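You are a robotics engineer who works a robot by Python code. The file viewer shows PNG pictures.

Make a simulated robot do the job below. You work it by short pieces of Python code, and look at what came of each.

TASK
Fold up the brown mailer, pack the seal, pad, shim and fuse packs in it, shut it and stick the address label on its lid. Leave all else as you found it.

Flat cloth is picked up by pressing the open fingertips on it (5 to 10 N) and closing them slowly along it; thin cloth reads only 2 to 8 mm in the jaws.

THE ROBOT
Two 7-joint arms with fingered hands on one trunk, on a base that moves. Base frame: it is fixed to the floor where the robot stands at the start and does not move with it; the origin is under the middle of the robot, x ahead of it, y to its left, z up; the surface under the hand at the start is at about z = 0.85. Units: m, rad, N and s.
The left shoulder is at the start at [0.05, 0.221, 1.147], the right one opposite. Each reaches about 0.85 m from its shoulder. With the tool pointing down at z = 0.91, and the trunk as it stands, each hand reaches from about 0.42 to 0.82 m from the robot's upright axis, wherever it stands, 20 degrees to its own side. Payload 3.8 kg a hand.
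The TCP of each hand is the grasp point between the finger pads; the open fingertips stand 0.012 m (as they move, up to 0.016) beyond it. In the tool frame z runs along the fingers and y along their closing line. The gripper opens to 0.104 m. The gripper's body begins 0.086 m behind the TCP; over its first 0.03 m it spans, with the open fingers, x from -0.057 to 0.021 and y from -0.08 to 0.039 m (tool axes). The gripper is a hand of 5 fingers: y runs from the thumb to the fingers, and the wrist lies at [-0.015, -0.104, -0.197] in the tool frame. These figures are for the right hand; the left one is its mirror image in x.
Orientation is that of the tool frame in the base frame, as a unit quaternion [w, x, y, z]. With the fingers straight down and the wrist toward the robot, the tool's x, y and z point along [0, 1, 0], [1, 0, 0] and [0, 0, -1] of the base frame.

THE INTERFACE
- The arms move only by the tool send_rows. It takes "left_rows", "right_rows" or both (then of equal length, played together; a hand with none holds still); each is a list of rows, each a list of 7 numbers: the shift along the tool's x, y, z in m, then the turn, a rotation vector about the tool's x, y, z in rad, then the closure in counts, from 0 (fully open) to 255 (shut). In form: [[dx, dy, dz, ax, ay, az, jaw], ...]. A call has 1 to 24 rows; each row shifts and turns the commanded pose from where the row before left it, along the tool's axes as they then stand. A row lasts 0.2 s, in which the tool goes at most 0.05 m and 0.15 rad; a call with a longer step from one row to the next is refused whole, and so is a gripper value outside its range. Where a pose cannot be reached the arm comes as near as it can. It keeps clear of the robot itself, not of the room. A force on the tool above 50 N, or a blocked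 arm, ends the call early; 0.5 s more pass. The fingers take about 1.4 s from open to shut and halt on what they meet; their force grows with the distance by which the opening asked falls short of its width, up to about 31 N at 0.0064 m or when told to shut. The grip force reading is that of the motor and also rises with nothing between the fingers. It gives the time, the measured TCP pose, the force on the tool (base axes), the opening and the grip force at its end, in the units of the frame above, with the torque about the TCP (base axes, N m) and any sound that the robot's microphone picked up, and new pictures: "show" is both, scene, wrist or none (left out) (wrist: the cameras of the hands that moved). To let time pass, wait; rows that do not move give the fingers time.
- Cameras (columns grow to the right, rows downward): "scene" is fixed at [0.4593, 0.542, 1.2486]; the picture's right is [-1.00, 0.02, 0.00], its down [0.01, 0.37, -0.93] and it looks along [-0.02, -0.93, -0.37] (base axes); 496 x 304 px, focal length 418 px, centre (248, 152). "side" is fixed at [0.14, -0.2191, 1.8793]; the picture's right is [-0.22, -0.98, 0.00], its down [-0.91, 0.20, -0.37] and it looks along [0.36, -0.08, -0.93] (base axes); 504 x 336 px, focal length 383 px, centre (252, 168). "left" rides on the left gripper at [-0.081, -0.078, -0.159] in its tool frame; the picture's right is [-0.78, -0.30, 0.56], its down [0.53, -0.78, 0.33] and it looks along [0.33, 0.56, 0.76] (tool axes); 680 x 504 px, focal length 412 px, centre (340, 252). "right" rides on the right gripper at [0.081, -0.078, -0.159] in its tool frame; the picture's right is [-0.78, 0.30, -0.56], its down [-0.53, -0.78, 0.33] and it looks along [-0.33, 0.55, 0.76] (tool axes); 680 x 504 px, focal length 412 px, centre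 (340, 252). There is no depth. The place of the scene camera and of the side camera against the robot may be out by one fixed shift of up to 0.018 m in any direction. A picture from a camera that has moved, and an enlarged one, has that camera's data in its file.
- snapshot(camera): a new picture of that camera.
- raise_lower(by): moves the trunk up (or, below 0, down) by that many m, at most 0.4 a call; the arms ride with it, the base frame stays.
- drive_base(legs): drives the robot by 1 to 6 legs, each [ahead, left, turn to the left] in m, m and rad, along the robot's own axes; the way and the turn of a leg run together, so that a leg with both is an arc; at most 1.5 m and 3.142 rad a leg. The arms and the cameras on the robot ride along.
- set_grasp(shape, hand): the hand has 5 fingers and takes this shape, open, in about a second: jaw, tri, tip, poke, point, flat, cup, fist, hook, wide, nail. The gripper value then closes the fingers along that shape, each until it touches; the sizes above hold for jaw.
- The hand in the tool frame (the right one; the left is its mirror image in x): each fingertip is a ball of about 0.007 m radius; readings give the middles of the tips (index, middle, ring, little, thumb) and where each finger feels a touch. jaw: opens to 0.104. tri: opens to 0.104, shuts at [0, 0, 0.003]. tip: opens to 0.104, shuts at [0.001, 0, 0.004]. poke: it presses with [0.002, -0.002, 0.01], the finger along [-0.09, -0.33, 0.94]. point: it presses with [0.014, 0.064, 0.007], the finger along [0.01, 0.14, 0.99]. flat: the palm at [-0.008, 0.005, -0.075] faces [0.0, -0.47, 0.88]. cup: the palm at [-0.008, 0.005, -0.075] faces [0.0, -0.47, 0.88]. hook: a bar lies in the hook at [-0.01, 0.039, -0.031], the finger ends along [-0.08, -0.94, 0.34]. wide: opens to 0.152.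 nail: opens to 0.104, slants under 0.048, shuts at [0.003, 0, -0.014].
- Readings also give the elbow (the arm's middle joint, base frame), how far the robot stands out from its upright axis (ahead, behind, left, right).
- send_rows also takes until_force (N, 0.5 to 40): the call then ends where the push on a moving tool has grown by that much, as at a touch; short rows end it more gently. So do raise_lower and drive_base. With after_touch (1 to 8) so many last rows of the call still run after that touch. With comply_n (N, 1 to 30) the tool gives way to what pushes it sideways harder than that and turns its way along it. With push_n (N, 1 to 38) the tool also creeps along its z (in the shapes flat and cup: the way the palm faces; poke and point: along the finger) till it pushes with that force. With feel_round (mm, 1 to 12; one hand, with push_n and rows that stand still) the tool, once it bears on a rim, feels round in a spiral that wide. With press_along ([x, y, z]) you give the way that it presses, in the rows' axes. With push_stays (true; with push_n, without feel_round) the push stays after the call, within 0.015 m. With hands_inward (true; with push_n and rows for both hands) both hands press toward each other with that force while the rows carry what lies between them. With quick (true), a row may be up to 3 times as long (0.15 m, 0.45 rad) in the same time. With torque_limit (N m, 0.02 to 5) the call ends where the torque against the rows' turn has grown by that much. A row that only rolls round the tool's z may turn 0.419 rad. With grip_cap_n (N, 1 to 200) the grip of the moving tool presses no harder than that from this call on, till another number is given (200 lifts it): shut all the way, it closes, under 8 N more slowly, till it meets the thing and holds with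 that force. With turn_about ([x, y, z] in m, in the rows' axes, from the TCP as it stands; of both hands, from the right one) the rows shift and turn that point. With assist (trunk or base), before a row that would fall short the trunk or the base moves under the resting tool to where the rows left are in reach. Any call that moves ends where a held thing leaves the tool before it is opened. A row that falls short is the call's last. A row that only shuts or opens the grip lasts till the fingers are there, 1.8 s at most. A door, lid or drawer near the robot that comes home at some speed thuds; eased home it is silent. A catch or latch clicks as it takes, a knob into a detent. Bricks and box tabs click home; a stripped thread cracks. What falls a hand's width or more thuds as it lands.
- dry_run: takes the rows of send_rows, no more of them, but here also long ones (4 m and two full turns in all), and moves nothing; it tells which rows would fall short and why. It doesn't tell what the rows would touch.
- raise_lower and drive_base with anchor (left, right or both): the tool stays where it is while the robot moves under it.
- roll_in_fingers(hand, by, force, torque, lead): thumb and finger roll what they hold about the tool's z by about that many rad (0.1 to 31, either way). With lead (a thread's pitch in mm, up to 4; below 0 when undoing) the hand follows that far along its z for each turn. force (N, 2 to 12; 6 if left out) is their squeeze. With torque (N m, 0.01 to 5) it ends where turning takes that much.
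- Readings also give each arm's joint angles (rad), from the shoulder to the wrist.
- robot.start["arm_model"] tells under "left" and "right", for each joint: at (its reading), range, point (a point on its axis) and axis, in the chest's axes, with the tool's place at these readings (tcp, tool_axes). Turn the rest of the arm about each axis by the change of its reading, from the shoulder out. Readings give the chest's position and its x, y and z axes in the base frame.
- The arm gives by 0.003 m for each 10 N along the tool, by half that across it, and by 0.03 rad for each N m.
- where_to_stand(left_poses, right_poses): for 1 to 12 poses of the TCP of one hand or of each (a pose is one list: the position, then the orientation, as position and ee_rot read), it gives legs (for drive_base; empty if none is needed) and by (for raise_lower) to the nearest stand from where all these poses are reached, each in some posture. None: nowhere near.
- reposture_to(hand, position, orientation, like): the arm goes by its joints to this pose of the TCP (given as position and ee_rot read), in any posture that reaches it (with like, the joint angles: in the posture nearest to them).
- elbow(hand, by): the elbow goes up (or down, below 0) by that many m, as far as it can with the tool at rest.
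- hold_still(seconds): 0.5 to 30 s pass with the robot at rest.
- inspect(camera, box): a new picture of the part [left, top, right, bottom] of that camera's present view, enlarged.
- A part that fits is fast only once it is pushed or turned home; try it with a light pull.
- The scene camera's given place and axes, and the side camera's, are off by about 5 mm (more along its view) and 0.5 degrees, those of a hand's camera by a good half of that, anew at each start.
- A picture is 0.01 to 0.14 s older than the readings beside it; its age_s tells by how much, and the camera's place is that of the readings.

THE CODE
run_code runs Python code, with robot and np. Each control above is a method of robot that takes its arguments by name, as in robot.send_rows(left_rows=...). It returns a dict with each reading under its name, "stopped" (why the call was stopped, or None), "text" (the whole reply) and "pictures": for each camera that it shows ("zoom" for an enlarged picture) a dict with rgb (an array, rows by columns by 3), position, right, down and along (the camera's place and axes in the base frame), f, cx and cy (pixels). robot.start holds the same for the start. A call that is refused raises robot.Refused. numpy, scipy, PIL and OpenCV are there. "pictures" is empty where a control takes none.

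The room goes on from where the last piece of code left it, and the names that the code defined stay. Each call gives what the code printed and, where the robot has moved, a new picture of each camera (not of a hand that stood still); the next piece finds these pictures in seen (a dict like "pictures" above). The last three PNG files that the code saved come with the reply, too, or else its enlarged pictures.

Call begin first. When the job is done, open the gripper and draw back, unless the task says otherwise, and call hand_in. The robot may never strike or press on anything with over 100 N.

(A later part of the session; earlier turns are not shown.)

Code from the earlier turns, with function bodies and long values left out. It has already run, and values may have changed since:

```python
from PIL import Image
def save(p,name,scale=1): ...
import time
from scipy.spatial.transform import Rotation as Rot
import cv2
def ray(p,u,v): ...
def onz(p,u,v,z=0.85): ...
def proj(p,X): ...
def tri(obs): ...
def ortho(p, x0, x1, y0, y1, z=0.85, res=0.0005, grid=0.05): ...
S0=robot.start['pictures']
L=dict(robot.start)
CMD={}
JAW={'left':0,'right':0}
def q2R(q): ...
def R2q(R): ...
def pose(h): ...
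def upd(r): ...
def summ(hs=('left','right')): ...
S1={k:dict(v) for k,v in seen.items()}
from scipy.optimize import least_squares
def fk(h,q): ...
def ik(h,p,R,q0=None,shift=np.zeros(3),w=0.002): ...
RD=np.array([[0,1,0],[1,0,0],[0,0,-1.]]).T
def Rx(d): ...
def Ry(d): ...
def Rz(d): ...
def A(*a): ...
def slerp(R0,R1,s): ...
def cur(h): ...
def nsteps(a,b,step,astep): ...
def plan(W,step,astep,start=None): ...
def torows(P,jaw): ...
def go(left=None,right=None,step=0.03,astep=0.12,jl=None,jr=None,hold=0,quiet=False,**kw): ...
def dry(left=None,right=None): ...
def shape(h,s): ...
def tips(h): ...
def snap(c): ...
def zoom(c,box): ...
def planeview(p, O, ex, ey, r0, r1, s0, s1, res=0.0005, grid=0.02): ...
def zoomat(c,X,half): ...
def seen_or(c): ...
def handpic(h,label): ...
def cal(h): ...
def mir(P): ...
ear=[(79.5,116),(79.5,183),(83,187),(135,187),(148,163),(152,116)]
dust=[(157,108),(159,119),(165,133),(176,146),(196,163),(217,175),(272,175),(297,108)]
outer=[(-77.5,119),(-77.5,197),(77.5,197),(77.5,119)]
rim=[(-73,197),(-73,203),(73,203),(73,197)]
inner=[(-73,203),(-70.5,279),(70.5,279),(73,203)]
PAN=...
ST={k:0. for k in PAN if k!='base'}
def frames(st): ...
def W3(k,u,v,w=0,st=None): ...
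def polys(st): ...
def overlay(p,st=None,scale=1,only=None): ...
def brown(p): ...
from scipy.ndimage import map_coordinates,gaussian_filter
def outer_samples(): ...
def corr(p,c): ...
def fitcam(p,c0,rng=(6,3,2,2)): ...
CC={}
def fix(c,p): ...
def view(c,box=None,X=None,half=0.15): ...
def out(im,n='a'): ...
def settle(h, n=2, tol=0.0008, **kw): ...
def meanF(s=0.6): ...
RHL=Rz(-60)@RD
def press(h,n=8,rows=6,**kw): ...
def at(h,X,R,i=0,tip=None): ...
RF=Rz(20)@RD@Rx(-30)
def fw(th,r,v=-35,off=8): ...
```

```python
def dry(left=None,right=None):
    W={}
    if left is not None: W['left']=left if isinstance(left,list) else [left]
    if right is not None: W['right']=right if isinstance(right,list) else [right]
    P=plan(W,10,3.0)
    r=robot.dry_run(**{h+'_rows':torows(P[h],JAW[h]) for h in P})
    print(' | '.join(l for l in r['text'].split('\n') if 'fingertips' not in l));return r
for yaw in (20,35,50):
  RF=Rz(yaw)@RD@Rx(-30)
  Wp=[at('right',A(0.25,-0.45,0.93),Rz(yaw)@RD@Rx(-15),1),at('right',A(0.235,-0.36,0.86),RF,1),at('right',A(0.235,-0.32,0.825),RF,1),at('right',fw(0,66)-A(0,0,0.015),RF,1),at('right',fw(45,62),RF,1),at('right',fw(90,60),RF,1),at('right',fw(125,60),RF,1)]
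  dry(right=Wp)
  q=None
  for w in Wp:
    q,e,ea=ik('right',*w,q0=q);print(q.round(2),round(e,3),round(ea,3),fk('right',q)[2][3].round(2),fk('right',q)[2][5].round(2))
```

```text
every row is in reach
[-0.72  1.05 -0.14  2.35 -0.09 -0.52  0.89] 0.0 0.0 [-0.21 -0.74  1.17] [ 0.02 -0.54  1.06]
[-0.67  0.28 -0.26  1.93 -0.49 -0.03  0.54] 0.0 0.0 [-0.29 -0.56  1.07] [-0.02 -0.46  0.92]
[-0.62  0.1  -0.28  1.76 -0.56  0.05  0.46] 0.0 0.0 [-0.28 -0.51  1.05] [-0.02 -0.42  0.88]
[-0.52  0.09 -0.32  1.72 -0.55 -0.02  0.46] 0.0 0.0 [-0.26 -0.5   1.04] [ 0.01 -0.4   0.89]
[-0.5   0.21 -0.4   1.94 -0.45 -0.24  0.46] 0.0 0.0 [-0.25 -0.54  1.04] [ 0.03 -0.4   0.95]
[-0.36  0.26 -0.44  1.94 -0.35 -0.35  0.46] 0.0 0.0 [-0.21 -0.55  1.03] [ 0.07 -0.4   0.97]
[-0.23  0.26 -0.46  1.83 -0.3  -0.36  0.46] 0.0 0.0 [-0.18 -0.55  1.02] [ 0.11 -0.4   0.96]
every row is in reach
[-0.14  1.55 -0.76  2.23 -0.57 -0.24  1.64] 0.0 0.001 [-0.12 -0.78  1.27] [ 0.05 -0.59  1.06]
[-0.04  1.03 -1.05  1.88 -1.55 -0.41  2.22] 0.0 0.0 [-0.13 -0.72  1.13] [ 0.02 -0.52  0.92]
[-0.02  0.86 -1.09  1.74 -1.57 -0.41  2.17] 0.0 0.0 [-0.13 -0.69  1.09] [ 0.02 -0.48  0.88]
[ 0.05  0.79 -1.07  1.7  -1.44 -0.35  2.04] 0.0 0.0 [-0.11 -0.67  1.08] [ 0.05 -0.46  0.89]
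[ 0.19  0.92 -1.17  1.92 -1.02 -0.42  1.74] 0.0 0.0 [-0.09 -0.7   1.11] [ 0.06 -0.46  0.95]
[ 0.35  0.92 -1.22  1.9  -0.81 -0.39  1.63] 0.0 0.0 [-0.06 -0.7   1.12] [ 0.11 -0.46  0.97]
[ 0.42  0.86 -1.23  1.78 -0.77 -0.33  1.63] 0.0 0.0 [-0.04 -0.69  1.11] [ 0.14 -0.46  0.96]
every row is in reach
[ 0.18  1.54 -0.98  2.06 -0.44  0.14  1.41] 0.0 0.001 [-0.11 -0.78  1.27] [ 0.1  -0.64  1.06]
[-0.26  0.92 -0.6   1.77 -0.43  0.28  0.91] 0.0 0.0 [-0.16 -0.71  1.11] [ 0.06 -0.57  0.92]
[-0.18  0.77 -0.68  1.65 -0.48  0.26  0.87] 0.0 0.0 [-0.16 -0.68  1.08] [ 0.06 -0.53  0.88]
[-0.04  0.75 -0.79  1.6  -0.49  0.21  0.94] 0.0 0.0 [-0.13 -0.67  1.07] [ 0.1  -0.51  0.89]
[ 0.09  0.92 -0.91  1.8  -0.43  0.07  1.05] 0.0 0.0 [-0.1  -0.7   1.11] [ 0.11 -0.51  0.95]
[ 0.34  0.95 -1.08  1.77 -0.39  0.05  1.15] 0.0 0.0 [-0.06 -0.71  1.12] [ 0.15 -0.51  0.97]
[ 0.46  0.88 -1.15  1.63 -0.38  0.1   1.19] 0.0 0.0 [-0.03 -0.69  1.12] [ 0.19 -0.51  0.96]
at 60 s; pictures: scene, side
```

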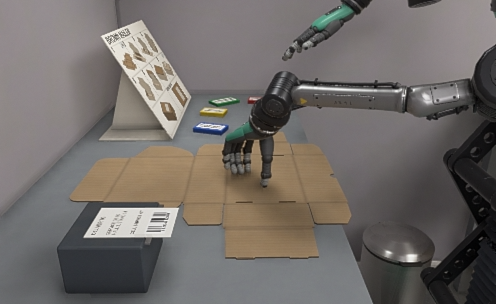

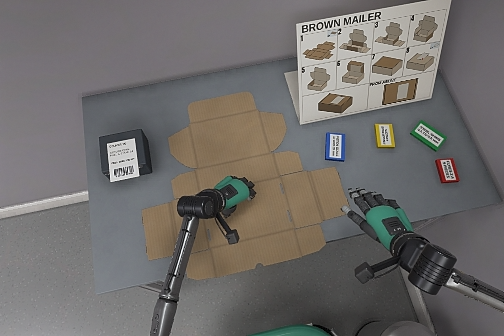

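```python
RF=Rz(30)@RD@Rx(-30)
go(right=[at('right',A(0.26,-0.45,0.94),Rz(30)@RD@Rx(-15),1),at('right',A(0.225,-0.36,0.87),RF,1),at('right',A(0.225,-0.32,0.828),RF,1)],hold=1)
print(tips('right'),L['right_elbow'])
out(view('scene',[376,0,496,120])['rgb'],'a')
```

```text
t 63.6 stopped: None
  right [ 0.1483 -0.3497  0.7662] z [ 0.43  0.25 -0.87] y [0.75 0.43 0.5 ] F [-0.3, 0.3, 0.2] gap 0.0959 gf 0.1 flat
  > left_still pressing with: 8
  > left_touch: [[-0.0101, 0.0288, 0.0105], -, -, -, -]
  > right joints allow a turn about the tool's z of: [0.349, -1.745]
   err right [-1.6  0.5 -2. ] mm 0.4 deg  q [-0.307, 0.695, -0.778, 1.773, -1.62, -0.328, 2.016]
[[ 0.2042 -0.3042  0.8366]
 [ 0.2252 -0.3187  0.8353]
 [ 0.2266 -0.3427  0.8356]
 [ 0.2166 -0.3746  0.8346]
 [ 0.1506 -0.3031  0.8357]] [-0.1882, -0.6529, 1.0716]
at 64 s; pictures: scene, right, left, side, a.png
```

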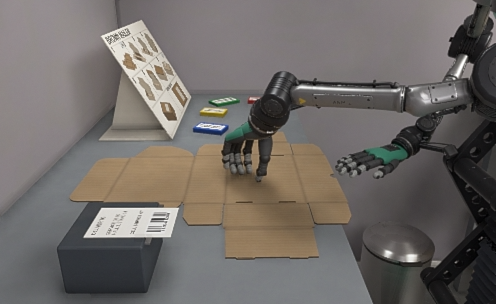

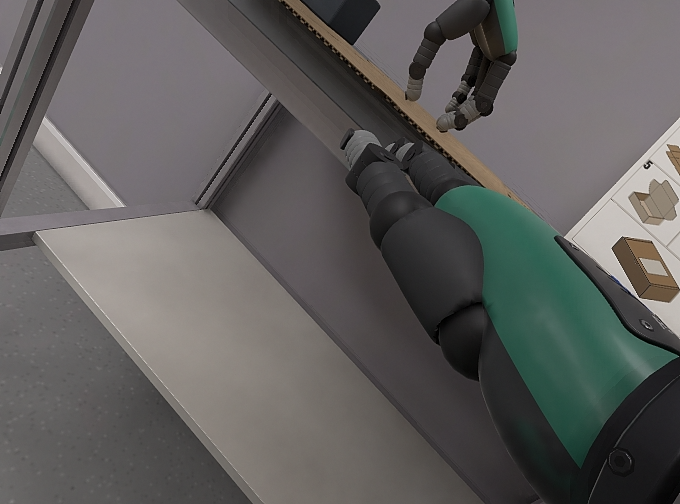

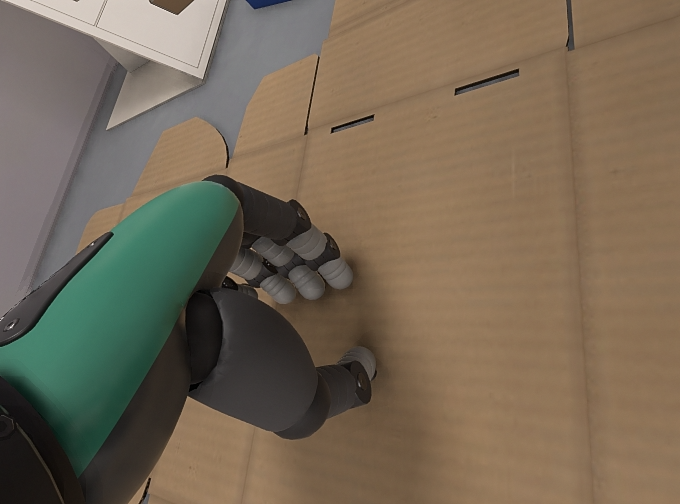

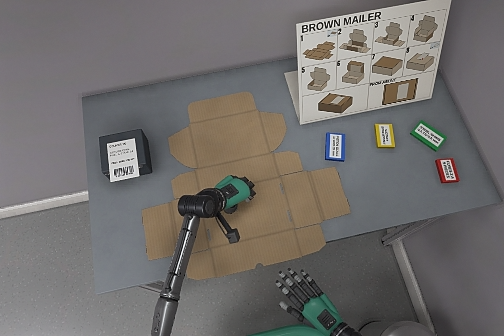

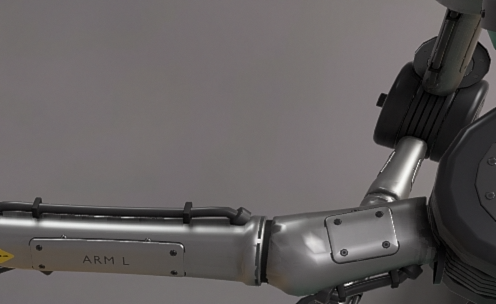

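```python
print(meanF(1.0));summ();print(tips('left'));print(L['left_fingertips'],L['right_fingertips'],L['chest position'],L['chest axes'])
out(view('right',[360,0,560,150])['rgb'],'a')
```

```text
(array([-0.1,  0.6,  8.1]), array([-0.6, -0.2, -0.4]))
t 65.0 stopped: None
  left [ 0.4256 -0.2465  0.8645] z [ 0.01 -0.   -1.  ] y [ 0.5  -0.87  0.  ] F [-0.1, 0.6, 8.1] gap 0.0618 gf 0.1 jaw
  right [ 0.1486 -0.348   0.7652] z [ 0.43  0.25 -0.87] y [0.75 0.43 0.5 ] F [-0.6, -0.2, -0.4] gap 0.0959 gf 0.1 flat
  > left_mean force: [0.49, -0.47, 8.01]
  > left_still pressing with: 8
  > left_touch: [[-0.0101, 0.0389, 0.0118], [0.0079, 0.0351, 0.0122], -, -, [-0.0033, -0.0462, 0.0114]]
  > right_mean force: [-0.18, 0.16, 0.13]
[[ 0.4394 -0.2813  0.8613]
 [ 0.4534 -0.272   0.8604]
 [ 0.4682 -0.2653  0.8644]
 [ 0.4818 -0.2587  0.8762]
 [ 0.4058 -0.2113  0.8614]]
[[-0.0055, 0.037, 0.0033], [0.0113, 0.036, 0.0043], [0.0275, 0.0376, 0.0004], [0.0426, 0.0387, -0.0113], [0.0004, -0.0404, 0.003]] [[0.0121, 0.0968, -0.0253], [-0.0109, 0.1057, -0.0187], [-0.0324, 0.0967, -0.0244], [-0.0552, 0.075, -0.0358], [0.0396, 0.0564, -0.0475]] [-0.1747, -0.2643, 1.3035] [[0.9998, 0.0046, -0.0186], [-0.0046, 1.0, 0.0001], [0.0186, 0.0, 0.9998]]
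at 65 s; pictures: scene, left, side, a.png
```

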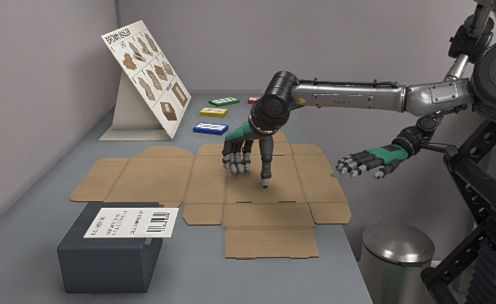

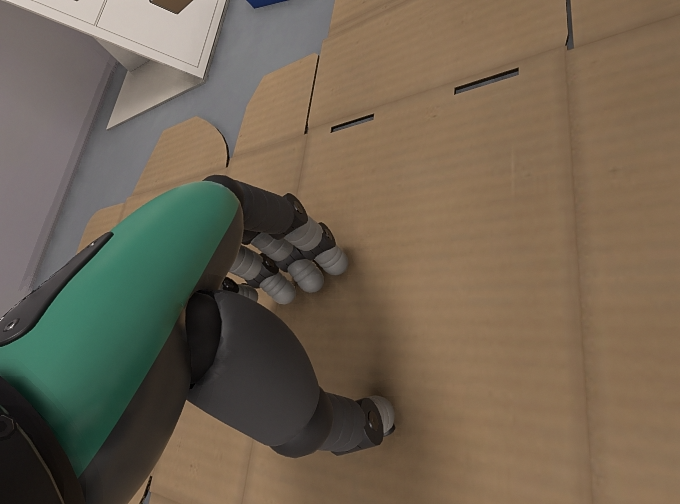

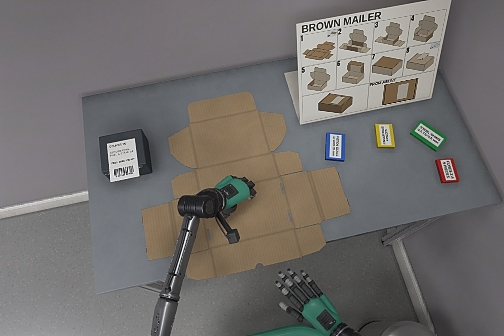

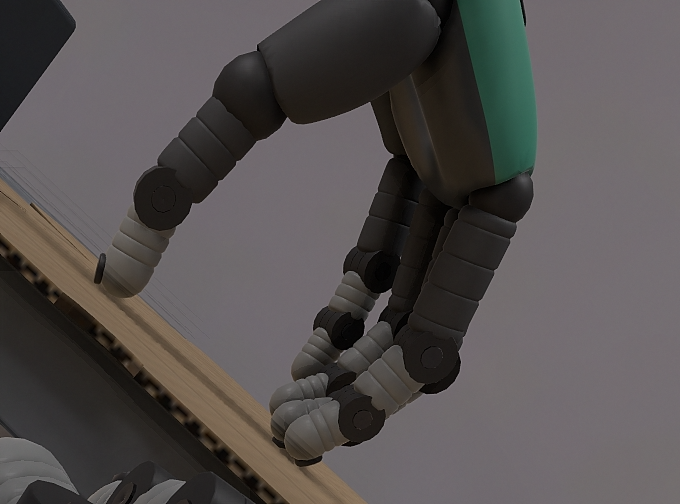

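```python
TF=A(-0.011,0.1057,-0.0187)
def rp(X,R=None): return at('right',X,RF if R is None else R,tip=TF)
go(right=[rp(A(0.24,-0.305,0.826)),rp(A(0.263,-0.30,0.828))],step=0.008,hold=1)
print(tips('right')[1:3])
go(right=[rp(fw(t,r)) for t,r in ((0,67),(10,65),(20,63),(30,62),(45,60))],step=0.005,hold=3)
print(tips('right')[1:3])
out(view('scene',X=A(0.36,-0.25,0.89),half=0.12)['rgb'],'a')
```

```text
t 66.8 stopped: None
  right [ 0.1809 -0.33    0.7576] z [ 0.43  0.25 -0.86] y [0.75 0.43 0.5 ] F [0.3, 0.3, 0.1] gap 0.0959 gf 0.0 flat
  > left_still pressing with: 8
  > left_touch: [-, [0.0077, 0.0372, 0.0121], -, -, [-0.0036, -0.0403, 0.0123]]
  > right joints allow a turn about the tool's z of: [1.047, -1.745]
   err right [-5.4  1.6 -1.4] mm 0.4 deg  q [-0.227, 0.595, -0.766, 1.684, -1.548, -0.264, 1.923]
[[ 0.2576 -0.299   0.8268]
 [ 0.259  -0.3229  0.8272]]
t 71.3 stopped: None
  right [ 0.2041 -0.3319  0.8184] z [ 0.43  0.26 -0.87] y [0.75 0.43 0.5 ] F [-3.7, -1.4, -3.7] gap 0.0959 gf 0.0 flat
  > left_mean force: [4.55, -0.87, 9.33]
  > left_still pressing with: 8
  > left_touch: [-, -, -, -, [-0.004, -0.0439, 0.0109]]
  > right_mean force: [-3.71, -1.36, -3.28]
  > right_touch: [-, [-0.0152, 0.1138, -0.0203], [-0.0374, 0.1053, -0.0224], -, -]
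  > right joints allow a turn about the tool's z of: [1.396, -5.061]
   err right [-2.6  0.7 -1.3] mm 0.5 deg  q [-0.131, 0.744, -0.836, 1.892, -0.96, -0.349, 1.47]
[[ 0.2801 -0.3008  0.8879]
 [ 0.2832 -0.3239  0.8877]]
at 71 s; pictures: scene, right, left, side, a.png
```

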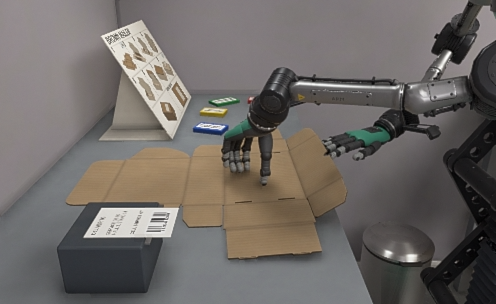

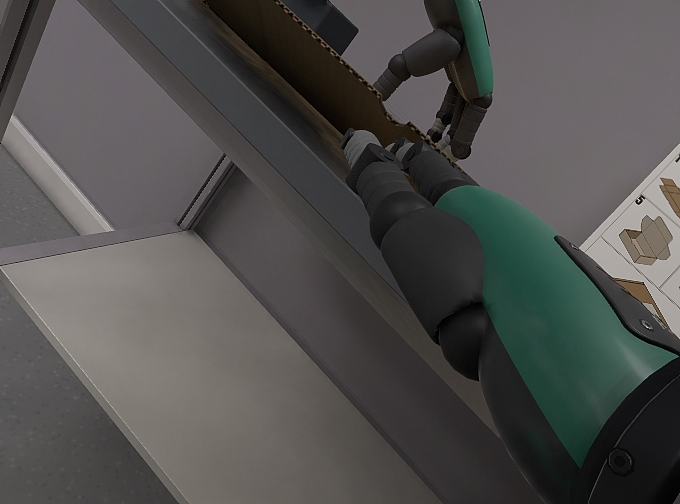

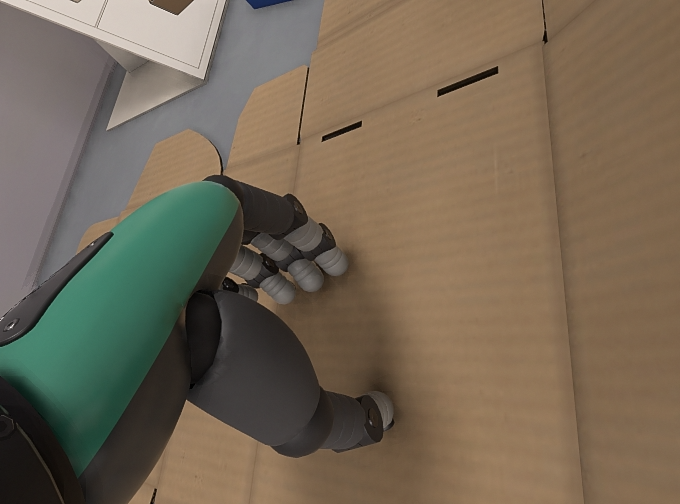

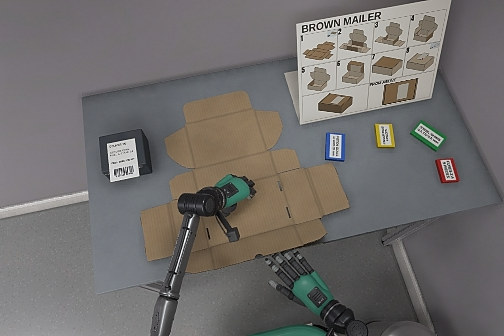

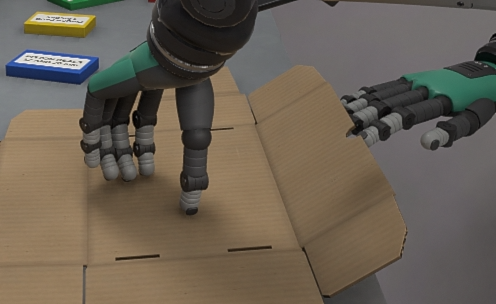

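```python
SAMP={}
for k,(par,c,a,P) in PAN.items():
    P=np.array(P,float);pts=[];tg=[];wt=[]
    for i in range(len(P)):
        p0,p1=P[i],P[(i+1)%len(P)];ln=np.linalg.norm(p1-p0)
        crease=False
        for k2,(par2,c2,a2,_) in PAN.items():
            if par2 is not None and (k2==k or par2==k):
                n2=A(-a2[1],a2[0])
                if abs((p0-c2)@n2)<1 and abs((p1-c2)@n2)<1: crease=True
        if k.startswith('rim'): continue
        m=max(1,int(ln/6))
        for s in (np.arange(m)+0.5)/m:
            pts.append(np.r_[p0+(p1-p0)*s,0]/1000);tg.append(np.r_[(p1-p0)/ln,0]);wt.append(0.3 if crease else 1.)
    if pts: SAMP[k]=(np.array(pts),np.array(tg),np.array(wt))
from matplotlib.path import Path as MPath
```

```text
Traceback (most recent call last):
  File "code17", line 17, in <module>
    from matplotlib.path import Path as MPath
ModuleNotFoundError: No module named 'matplotlib'
at 71 s; pictures: none, as the robot has not moved
```

```python
from scipy.optimize import minimize
HS={}
for k in PAN:
    P=cv2.convexHull(np.array(PAN[k][3],np.float32))[:,0,:].astype(float)/1000;c=P.mean(0)
    E=np.roll(P,-1,0)-P;N=np.c_[E[:,1],-E[:,0]];N/=np.linalg.norm(N,axis=1)[:,None];N*=np.sign(((P-c)*N).sum(1))[:,None]
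    HS[k]=(N,(N*P).sum(1))
def gradpic(p,sig):
    im=cv2.GaussianBlur(np.asarray(p['rgb']).astype(np.float32),(0,0),sig)
    ch=np.stack([im[...,0]-im[...,2],0.7*im.mean(2)],-1)
    gx=cv2.Sobel(ch,cv2.CV_32F,1,0)/8*sig;gy=cv2.Sobel(ch,cv2.CV_32F,0,1)/8*sig
    raw=np.asarray(p['rgb']).astype(np.float32)
    br=((raw[...,0]-raw[...,2])>0.22*raw[...,0])&(raw[...,0]>raw[...,1]*1.08)&(raw[...,0]>30)
    near=cv2.GaussianBlur(cv2.dilate(br.astype(np.uint8),np.ones((3,3),np.uint8),iterations=int(np.ceil(sig))).astype(np.float32),(0,0),sig)
    return np.concatenate([gx*near[...,None],gy*near[...,None]],-1)
def visible(F,X,names,o):
    vis=np.ones(len(X),bool)
    for k,(R,t) in F.items():
        Xl=(X-t)@R;ol=(o-t)@R;den=Xl[:,2]-ol[2];den[np.abs(den)<1e-9]=1e-9
        s=-ol[2]/den;h=ol[:2]+s[:,None]*(Xl[:,:2]-ol[:2])
        ins=((h@HS[k][0].T-HS[k][1])<-0.001).all(1)
        vis&=~(ins&(s>0)&((1-s)*np.linalg.norm(X-o,axis=1)>0.004)&(names!=k))
    return vis
NAMES=np.concatenate([[k]*len(SAMP[k][0]) for k in SAMP]);WT=np.concatenate([SAMP[k][2] for k in SAMP])
def score(st,pics,G,vis=None):
    F=frames(st)
    X=np.concatenate([SAMP[k][0]@F[k][0].T+F[k][1] for k in SAMP]);T=np.concatenate([SAMP[k][1]@F[k][0].T for k in SAMP])
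    s=0
    for i,(p,g) in enumerate(zip(pics,G)):
        uv=proj(p,X);t=proj(p,X+T*1e-3)-uv;ln=np.linalg.norm(t,axis=1)+1e-9;n=np.c_[-t[:,1],t[:,0]]/ln[:,None]
        v=(visible(F,X,NAMES,np.array(p['position'])) if vis is None else vis[i])&((X-p['position'])@p['along']>0.03)
        m=np.clip(uv-0.5,-5,3000).astype(np.float32)
        val=np.stack([map_coordinates(g[...,c],[m[:,1],m[:,0]],order=1) for c in range(4)],-1)
        e=np.hypot(val[:,0]*n[:,0]+val[:,2]*n[:,1],val[:,1]*n[:,0]+val[:,3]*n[:,1])
        s+=(WT*v*np.tanh(e/14)).sum()
    return s
UNIT=dict(x=0.001,y=0.001,z=0.001,yaw=0.3,pitch=0.5,roll=0.4)
def fit(pics,free,st=None,scan=None,sigs=(4,2,1.2)):
    st=dict(st or ST)
    for j,sig in enumerate(sigs):
        G=[gradpic(p,sig) for p in pics]
        if scan and j<2:
            for k,rg in scan.items():
                vals=st[k]+np.linspace(-rg,rg,21)/(1 if j==0 else 3)
                st[k]=float(vals[np.argmax([score({**st,k:v},pics,G) for v in vals])])
        F=frames(st);X=np.concatenate([SAMP[k][0]@F[k][0].T+F[k][1] for k in SAMP])
        vis=[visible(F,X,NAMES,np.array(p['position'])) for p in pics]
        u=np.array([UNIT.get(k,1.) for k in free]);x0=np.array([st[k] for k in free])
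        f=lambda x:-score({**st,**dict(zip(free,x0+x*u))},pics,G,vis)+0.005*(x**2).sum()
        s=minimize(f,np.zeros(len(free)),method='L-BFGS-B',options=dict(eps=0.15,maxiter=25))
        st.update(dict(zip(free,map(float,x0+s.x*u))))
    print('fit',round(-s.fun,1),{k:round(st[k],4 if k in 'xyz' else 1) for k in free});return st
def look(hands=(),c=None,half=0.2):
    c=A(ST['x']+0.05,ST['y'],0.91) if c is None else c
    return [view('scene',X=c,half=half),view('side',X=c,half=half*1.25)]+[snap(h) for h in hands]
def showfit(P,st=None,n='a',sc=1.3):
    ims=[overlay(p,st,sc if p['rgb'].shape[1]<600 else 0.95) for p in P]
    H=max(i.shape[0] for i in ims);Wd=max(i.shape[1] for i in ims)
    ims=[np.pad(i,((0,H-i.shape[0]),(0,Wd-i.shape[1]),(0,0))) for i in ims]
    if len(ims)%2: ims.append(np.zeros_like(ims[0]))
    out(np.vstack([np.hstack(ims[i:i+2]) for i in range(0,len(ims),2)]),n)
t0=time.time()
P=look(['left'],half=0.22)
st=fit(P,['x','y','z','yaw','pitch','roll','front','back','outL','outR'],{**ST,'front':40,'yaw':3.5,'z':0.856},scan={'yaw':3,'x':0.01,'y':0.01,'front':15})
print(time.time()-t0)
showfit(P,st)
```

```text
fit 585.9 {'x': 0.4132, 'y': -0.2633, 'z': 0.8557, 'yaw': 2.8, 'pitch': -0.5, 'roll': 0.5, 'front': 33.5, 'back': -1.5, 'outL': -0.0, 'outR': -2.6}
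18.12072253227234
at 71 s; pictures: a.png
```

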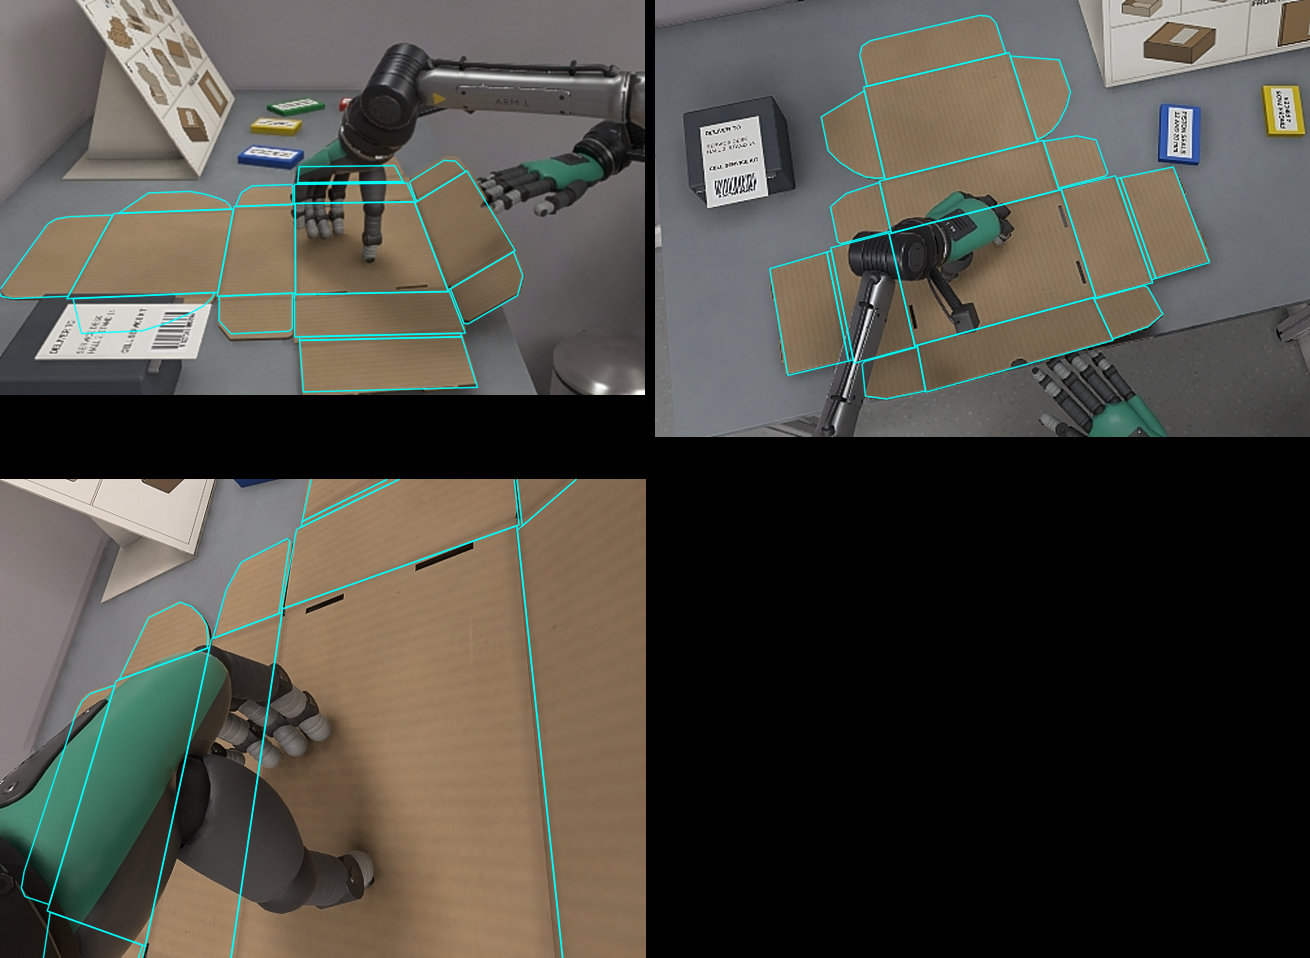

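```python
ST.update(st)
X=tips('right')[1]
go(right=[rp(X+A(-0.008,0,-0.012)),rp(A(0.258,-0.30,0.845))],step=0.006,hold=3)
P=look(['left'],half=0.22)
ST.update(z=0.852,pitch=0,roll=0,back=0,outL=0,outR=0)
st=fit(P,['x','y','yaw','front'],ST,scan={'front':20})
showfit(P[:2],st)
```

```text
t 74.2 stopped: None
  right [ 0.1772 -0.3312  0.7738] z [ 0.43  0.25 -0.87] y [0.75 0.43 0.5 ] F [0.2, 0.7, -0.3] gap 0.0959 gf 0.1 flat
  > left_mean force: [-0.06, -0.18, 8.47]
  > left_still pressing with: 8
  > left_touch: [-, [0.0082, 0.0369, 0.013], -, -, [-0.0027, -0.0407, 0.012]]
  > right_mean force: [-0.15, 0.04, -0.07]
  > right joints allow a turn about the tool's z of: [1.047, -1.745]
   err right [-4.1  0.4 -2.2] mm 0.3 deg  q [-0.274, 0.609, -0.723, 1.761, -1.405, -0.239, 1.761]
fit 618.6 {'x': 0.4077, 'y': -0.2619, 'yaw': 2.2, 'front': 9.8}
at 74 s; pictures: scene, right, left, side, a.png
```

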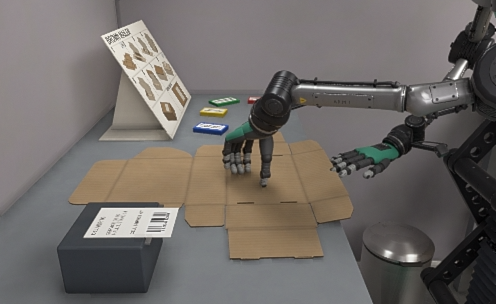

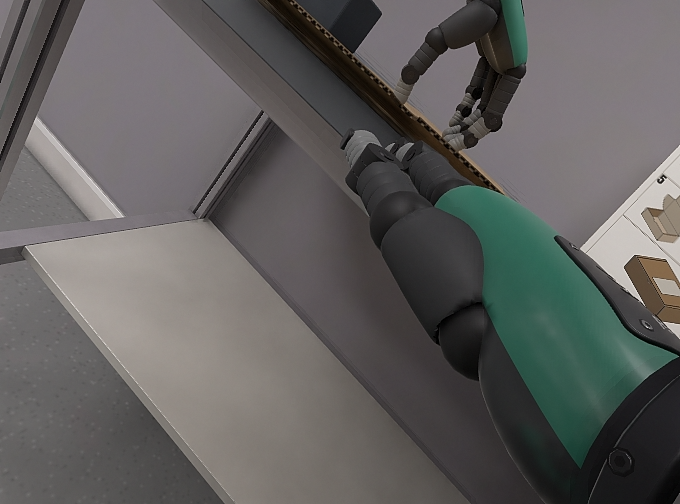

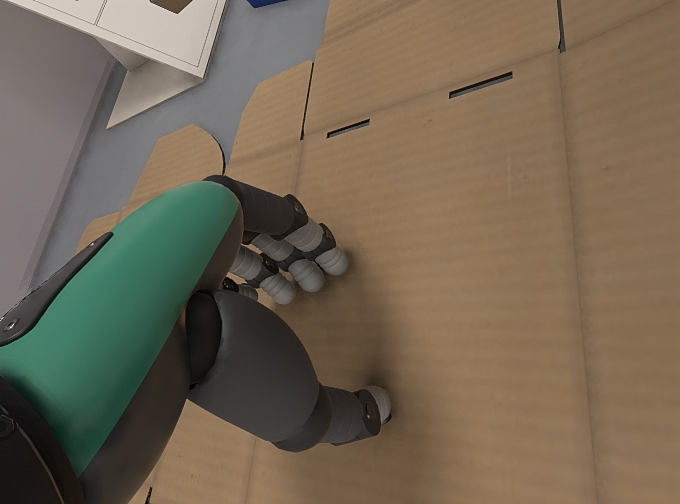

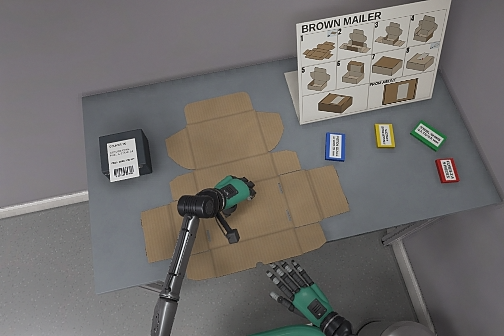

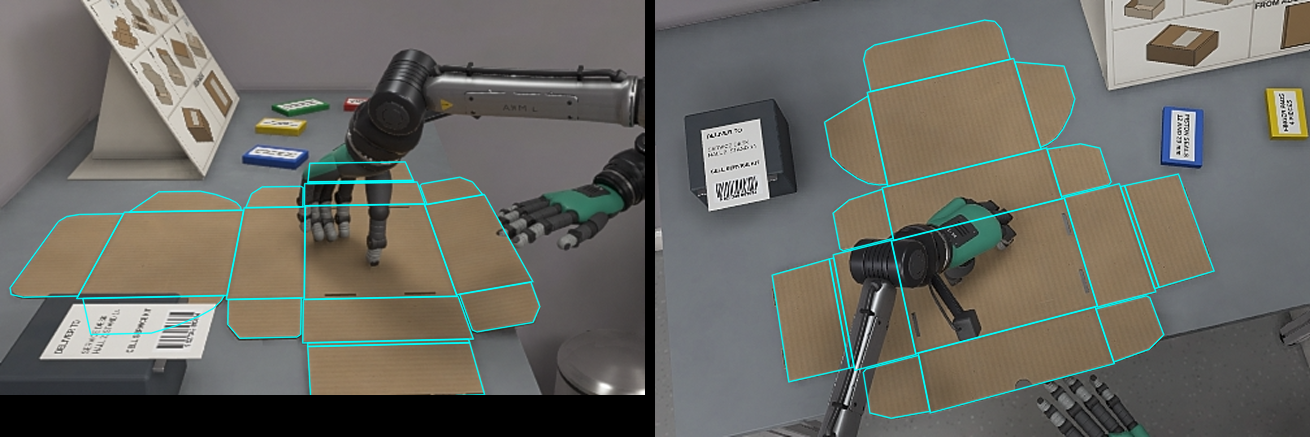

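```python
ST.update(st)
def chk(h,Wp,shift=(0,0,0),q=None):
    for w in Wp:
        q,e,ea=ik(h,*w,q0=q,shift=np.array(shift,float));pts=fk(h,q)[2]
        print('  ',h,q.round(2),'e %.3f %.3f'%(e,ea),'elb',(pts[3]+shift).round(2),'wr',(pts[5]+shift).round(2))
def lift_pt(phi,u,v,off=8):
    # point under the base plane (u in blank mm), base raised by phi about the back crease
    Rb=Rz(ST['yaw']);c=W3('base',76.5,0)
    return c+Rb@Ry(phi)@A(u-76.5,v,-off)/1000
RH2=Rz(-65)@RD
RF2=Rz(45)@RD@Rx(-30)
for sh in ((0.08,0,0),(0.10,0,0),(0.08,0,-0.04)):
    print(sh)
    chk('left',[(A(0.525,-0.245,0.865),RH2)],sh)
    chk('right',[at('right',X,RF2,tip=TF) for X in (A(0.235,-0.32,0.85),A(0.263,-0.29,0.85),lift_pt(25,-120,-20),lift_pt(50,-110,-20))],sh)
print(L['stands out'],L['robot x, y, heading'])
```

```text
(0.08, 0, 0)
   left [ 0.92  0.02 -0.66  0.61  1.06 -1.   -1.  ] e 0.000 0.000 elb [ 0.19 -0.05  1.14] wr [ 0.49 -0.14  1.06]
   right [-0.13  1.03 -1.1   1.87 -1.94 -0.4   2.44] e 0.000 0.000 elb [-0.07 -0.72  1.13] wr [ 0.05 -0.51  0.9 ]
   right [-0.11  0.92 -1.04  1.84 -1.85 -0.29  2.32] e 0.000 0.000 elb [-0.06 -0.7   1.11] wr [ 0.07 -0.48  0.9 ]
   right [ 0.15  1.08 -1.19  2.08 -1.15 -0.32  1.82] e 0.000 0.000 elb [-0.02 -0.73  1.14] wr [ 0.11 -0.48  0.98]
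   right [ 0.53  1.15 -1.37  2.16 -0.66 -0.32  1.55] e 0.000 0.000 elb [ 0.02 -0.74  1.18] wr [ 0.17 -0.48  1.04]
(0.1, 0, 0)
   left [ 0.82  0.1  -0.69  0.83  1.03 -1.03 -0.89] e 0.000 0.000 elb [ 0.19 -0.03  1.12] wr [ 0.49 -0.14  1.06]
   right [-0.18  1.04 -1.1   1.89 -1.95 -0.44  2.42] e 0.000 0.000 elb [-0.05 -0.72  1.13] wr [ 0.05 -0.51  0.9 ]
   right [-0.16  0.93 -1.04  1.86 -1.86 -0.33  2.3 ] e 0.000 0.000 elb [-0.05 -0.7   1.11] wr [ 0.07 -0.48  0.9 ]
   right [ 0.05  1.09 -1.14  2.11 -1.2  -0.33  1.82] e 0.000 0.000 elb [-0.01 -0.73  1.15] wr [ 0.11 -0.48  0.98]
   right [ 0.42  1.17 -1.29  2.21 -0.69 -0.34  1.53] e 0.000 0.000 elb [ 0.03 -0.74  1.18] wr [ 0.17 -0.48  1.04]
(0.08, 0, -0.04)
   left [ 0.91  0.09 -0.67  0.8   1.04 -1.09 -0.87] e 0.000 0.000 elb [ 0.19 -0.03  1.1 ] wr [ 0.49 -0.14  1.06]
   right [-0.26  1.1  -0.94  2.03 -1.81 -0.34  2.3 ] e 0.000 0.000 elb [-0.08 -0.73  1.11] wr [ 0.05 -0.51  0.9 ]
   right [-0.22  0.97 -0.9   2.   -1.58 -0.23  2.05] e 0.000 0.000 elb [-0.08 -0.71  1.08] wr [ 0.07 -0.48  0.9 ]
   right [ 0.15  1.16 -1.14  2.21 -0.89 -0.33  1.6 ] e 0.000 0.000 elb [-0.02 -0.74  1.12] wr [ 0.11 -0.48  0.98]
   right [ 0.55  1.21 -1.3   2.27 -0.39 -0.34  1.33] e 0.000 0.000 elb [ 0.02 -0.75  1.16] wr [ 0.17 -0.48  1.04]
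[0.644, 0.328, 0.34, 0.452] [-0.1534, -0.2657, 0.0]
at 74 s; pictures: none, as the robot has not moved
```

```python
CMD.clear()
go(left=(pose('left')[0]+A(0,0,0.06),RHL),quiet=True)
go(right=[at('right',A(0.225,-0.32,0.85),RF2,tip=TF),at('right',A(0.225,-0.34,0.93),RF2,tip=TF)],quiet=True)
r=upd(robot.drive_base(legs=[[0.10,0,0]]));CMD.clear();summ();print(L['robot x, y, heading'],L['chest position'])
go(left=(A(0.527,-0.25,0.885),RH2),right=at('right',A(0.225,-0.33,0.93),RF2,tip=TF),hold=1)
print(settle('left'),tips('left'))
```

```text
t 78.2 stopped: None
  left [ 0.523  -0.2423  0.9212] z [-0.  0. -1.] y [ 0.49 -0.87 -0.  ] F [0.0, 0.2, -0.1] gap 0.0609 gf 0.0 jaw
  right [ 0.2596 -0.3892  0.8627] z [ 0.35  0.35 -0.87] y [0.61 0.61 0.5 ] F [-0.3, -0.4, 0.1] gap 0.0959 gf 0.2 flat
[-0.0471, -0.2647, 0.008] [-0.0752, -0.2642, 1.3039]
t 79.7 stopped: None
  left [ 0.5276 -0.2496  0.8826] z [-0.  0. -1.] y [ 0.43 -0.9  -0.  ] F [-0.9, 0.4, -1.0] gap 0.0605 gf 0.1 jaw
  right [ 0.1603 -0.379   0.8587] z [ 0.35  0.35 -0.87] y [0.62 0.61 0.5 ] F [0.2, 0.2, -0.3] gap 0.0959 gf 0.1 flat
  > left joints allow a turn about the tool's z of: [0.349, -2.094]
  > right joints allow a turn about the tool's z of: [1.047, -0.698]
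   err left [ 0.6  0.4 -2.4] mm 0.2 deg  q [0.831, 0.113, -0.688, 0.888, 1.009, -1.065, -0.834]
   err right [ 1.2  1.3 -2.3] mm 0.4 deg  q [-0.443, 1.239, -0.848, 2.206, -1.714, -0.41, 2.196]
[ 0.0007 -0.0005 -0.0005] [[ 0.5365 -0.2855  0.8816]
 [ 0.5509 -0.2774  0.8816]
 [ 0.5671 -0.2719  0.8852]
 [ 0.5813 -0.2665  0.8968]
 [ 0.5105 -0.2153  0.8827]]
at 81 s; pictures: scene, right, left, side
```

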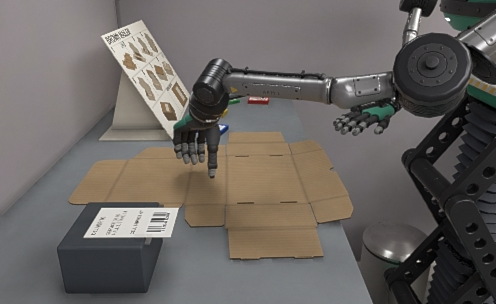

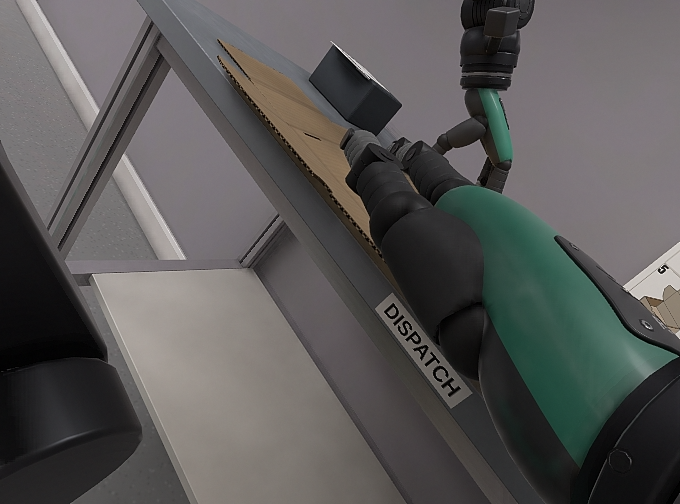

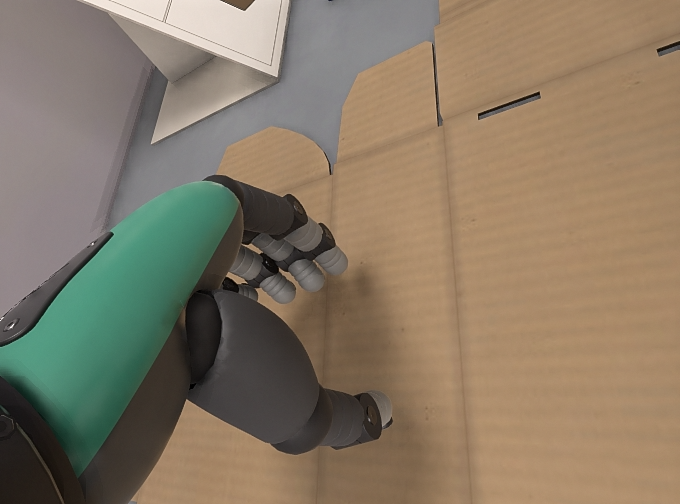

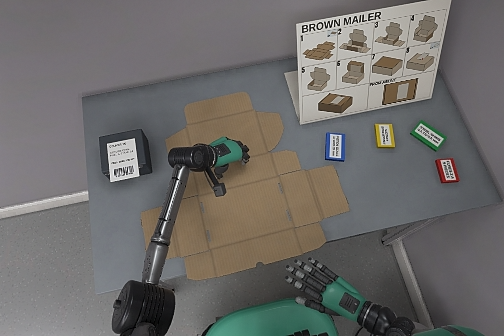

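```python
go(left=(A(0.521,-0.25,0.868),RH2),step=0.008,hold=1,quiet=True)
press('left',15,rows=8)
RF=RF2
go(right=[rp(A(0.222,-0.32,0.87)),rp(A(0.228,-0.305,0.843)),rp(A(0.258,-0.29,0.843))],step=0.015,hold=1)
print(tips('right')[1:4])
go(right=[rp(lift_pt(ph,u,-25,off)) for ph,u,off in ((0,-148,-8),(5,-145,-11),(10,-140,-10),(20,-135,-9),(30,-135,-9))],step=0.008,hold=3)
```

```text
t 83.6 stopped: None
  left [ 0.5212 -0.2506  0.8657] z [ 0.01 -0.   -1.  ] y [ 0.42 -0.91  0.01] F [-2.0, 3.2, 16.3] gap 0.0597 gf 0.2 jaw
  > left_mean force: [-0.71, 1.47, 12.86]
  > left_still pressing with: 15
  > left_touch: [[-0.0103, 0.0391, 0.0124], [0.0085, 0.036, 0.0119], -, -, [-0.0044, -0.0449, 0.0112]]
  > right_mean force: [-0.03, -0.13, 0.01]
  > left joints allow a turn about the tool's z of: [0.349, -2.094]
t 87.4 stopped: None
  right [ 0.1941 -0.3408  0.7738] z [ 0.35  0.35 -0.87] y [0.62 0.61 0.5 ] F [1.6, -0.2, -0.9] gap 0.0959 gf 0.1 flat
  > left_still pressing with: 15
  > left_touch: [-, [0.008, 0.0351, 0.0117], -, -, [-0.0036, -0.0408, 0.0107]]
  > right joints allow a turn about the tool's z of: [0.524, -1.047]
   err right [ 2.  -0.5 -0.2] mm 0.3 deg  q [-0.209, 0.902, -0.99, 1.84, -1.939, -0.312, 2.358]
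[[ 0.2603 -0.291   0.8426]
 [ 0.2681 -0.3126  0.8434]
 [ 0.2665 -0.3468  0.8422]]
t 92.3 stopped: None
  right [ 0.2407 -0.3433  0.8931] z [ 0.35  0.35 -0.87] y [0.61 0.61 0.5 ] F [-0.9, 0.0, -0.4] gap 0.0959 gf 0.0 flat
  > left_mean force: [1.31, -1.89, 14.22]
  > left_still pressing with: 15
  > left_touch: [-, [0.0066, 0.0361, 0.0124], -, -, [-0.0026, -0.0421, 0.0109]]
  > right_mean force: [-1.25, 0.24, -1.06]
  > right_touch: [-, -, [-0.0376, 0.1036, -0.0225], -, -]
  > right joints allow a turn about the tool's z of: [2.094, -4.712]
   err right [ 0.  -2.2 -3.4] mm 0.1 deg  q [-0.157, 1.121, -0.864, 2.229, -0.888, -0.258, 1.487]
at 92 s; pictures: scene, right, left, side
```

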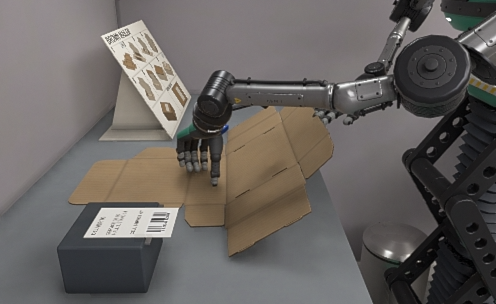

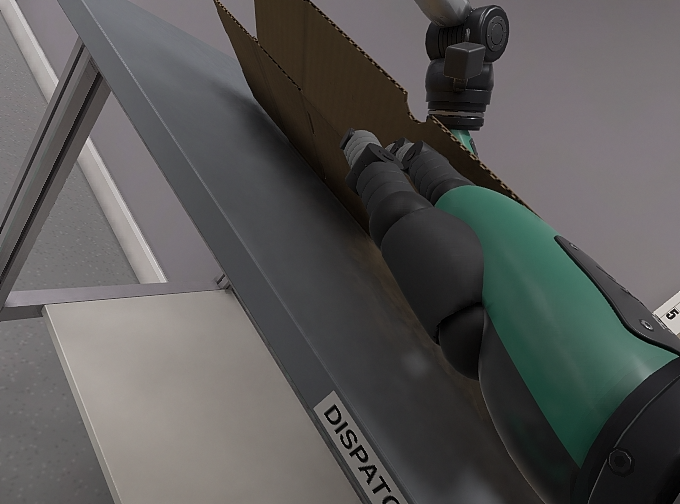

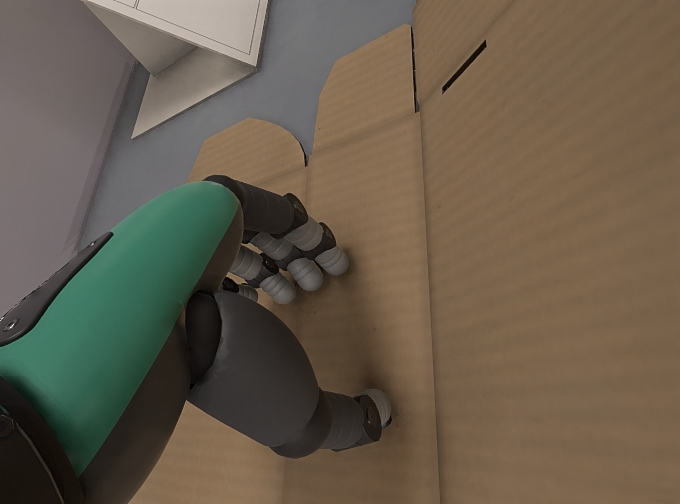

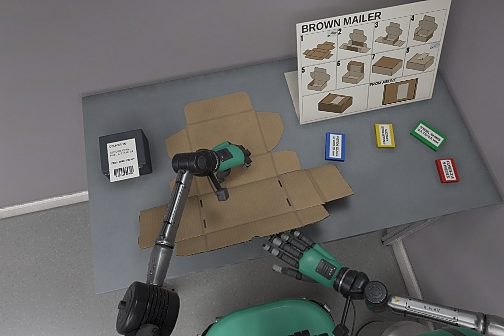

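```python
go(right=[rp(lift_pt(ph,u,-25,off)) for ph,u,off in ((40,-135,-9),(46,-135,-9),(52,-135,-9))],step=0.008,hold=3)
print(tips('right')[1:3])
out(view('scene',X=A(0.42,-0.2,0.97),half=0.16)['rgb'],'a')
```

```text
t 95.6 stopped: None
  right [ 0.2971 -0.3406  0.9547] z [ 0.36  0.35 -0.87] y [0.61 0.61 0.5 ] F [-0.8, -0.3, -0.5] gap 0.0959 gf 0.0 flat
  > left_mean force: [2.39, -1.72, 14.05]
  > left_still pressing with: 15
  > left_touch: [[-0.0101, 0.0384, 0.0114], [0.0067, 0.0357, 0.0116], -, -, [-0.0036, -0.0417, 0.0113]]
  > right_mean force: [-1.59, 0.22, -0.31]
  > right_touch: [-, -, [-0.0369, 0.1042, -0.0221], -, -]
  > right joints allow a turn about the tool's z of: [2.443, -4.887]
   err right [ 0.9 -1.6 -0.5] mm 0.3 deg  q [0.267, 1.215, -1.061, 2.299, -0.372, -0.314, 1.227]
[[ 0.3628 -0.2905  1.0237]
 [ 0.3709 -0.3127  1.0223]]
at 96 s; pictures: scene, right, side, a.png
```

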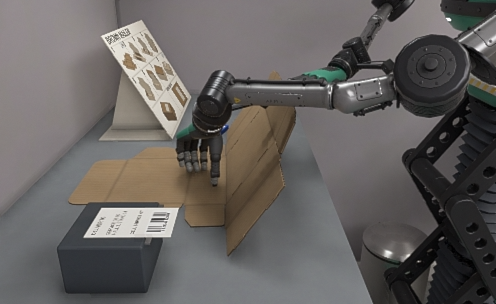

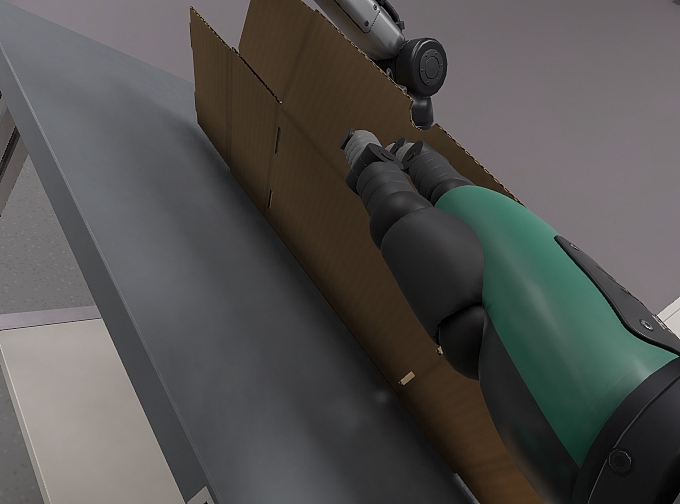

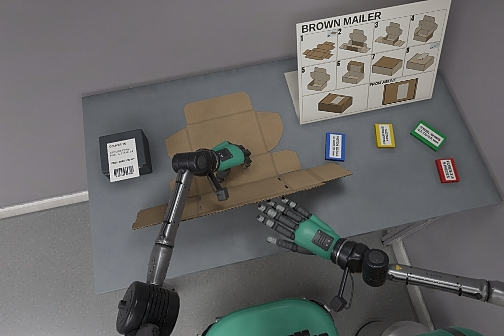

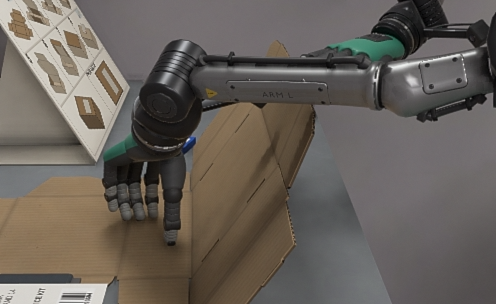

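```python
go(right=[rp(lift_pt(ph,u,-25,off)) for ph,u,off in ((40,-135,-9),(30,-135,-9),(20,-135,-9),(12,-140,-5))]+[rp(A(0.235,-0.36,0.90))],step=0.015,hold=1)
def tilted(st,phi):
    s=dict(st);c=W3('base',76.5,0,0,{**st,'pitch':0,'z':0.852})
    o=c+Rz(st['yaw'])@Ry(phi)@A(-0.0765,0,0);s.update(x=o[0],y=o[1],z=o[2],pitch=phi,back=phi);return s
P=look([],half=0.24)
G=[gradpic(p,2) for p in P]
sc=[(score(tilted(ST,ph),P,G),ph) for ph in range(10,42,1)];print(max(sc))
st=fit(P,['x','y','z','yaw','pitch','back','front'],tilted(ST,max(sc)[1]),sigs=(2,1.2))
showfit(P,st)
```

```text
t 100.6 stopped: None
  right [ 0.17   -0.4104  0.8296] z [ 0.36  0.35 -0.86] y [0.61 0.61 0.5 ] F [0.7, -1.1, 0.1] gap 0.0959 gf 0.0 flat
  > left_still pressing with: 15
  > left_touch: [-, [0.0071, 0.0359, 0.0123], -, -, [-0.0034, -0.042, 0.0117]]
  > right joints allow a turn about the tool's z of: [1.571, -1.571]
   err right [ 0.9 -0.1 -1.4] mm 0.3 deg  q [-0.911, 0.525, -0.042, 2.065, -1.162, 0.431, 1.262]
(np.float64(541.8556303993458), 25)
fit 520.1 {'x': 0.4154, 'y': -0.2624, 'z': 0.8839, 'yaw': 2.3, 'pitch': 24.1, 'back': 23.5, 'front': 8.8}
at 101 s; pictures: scene, right, side, a.png
```

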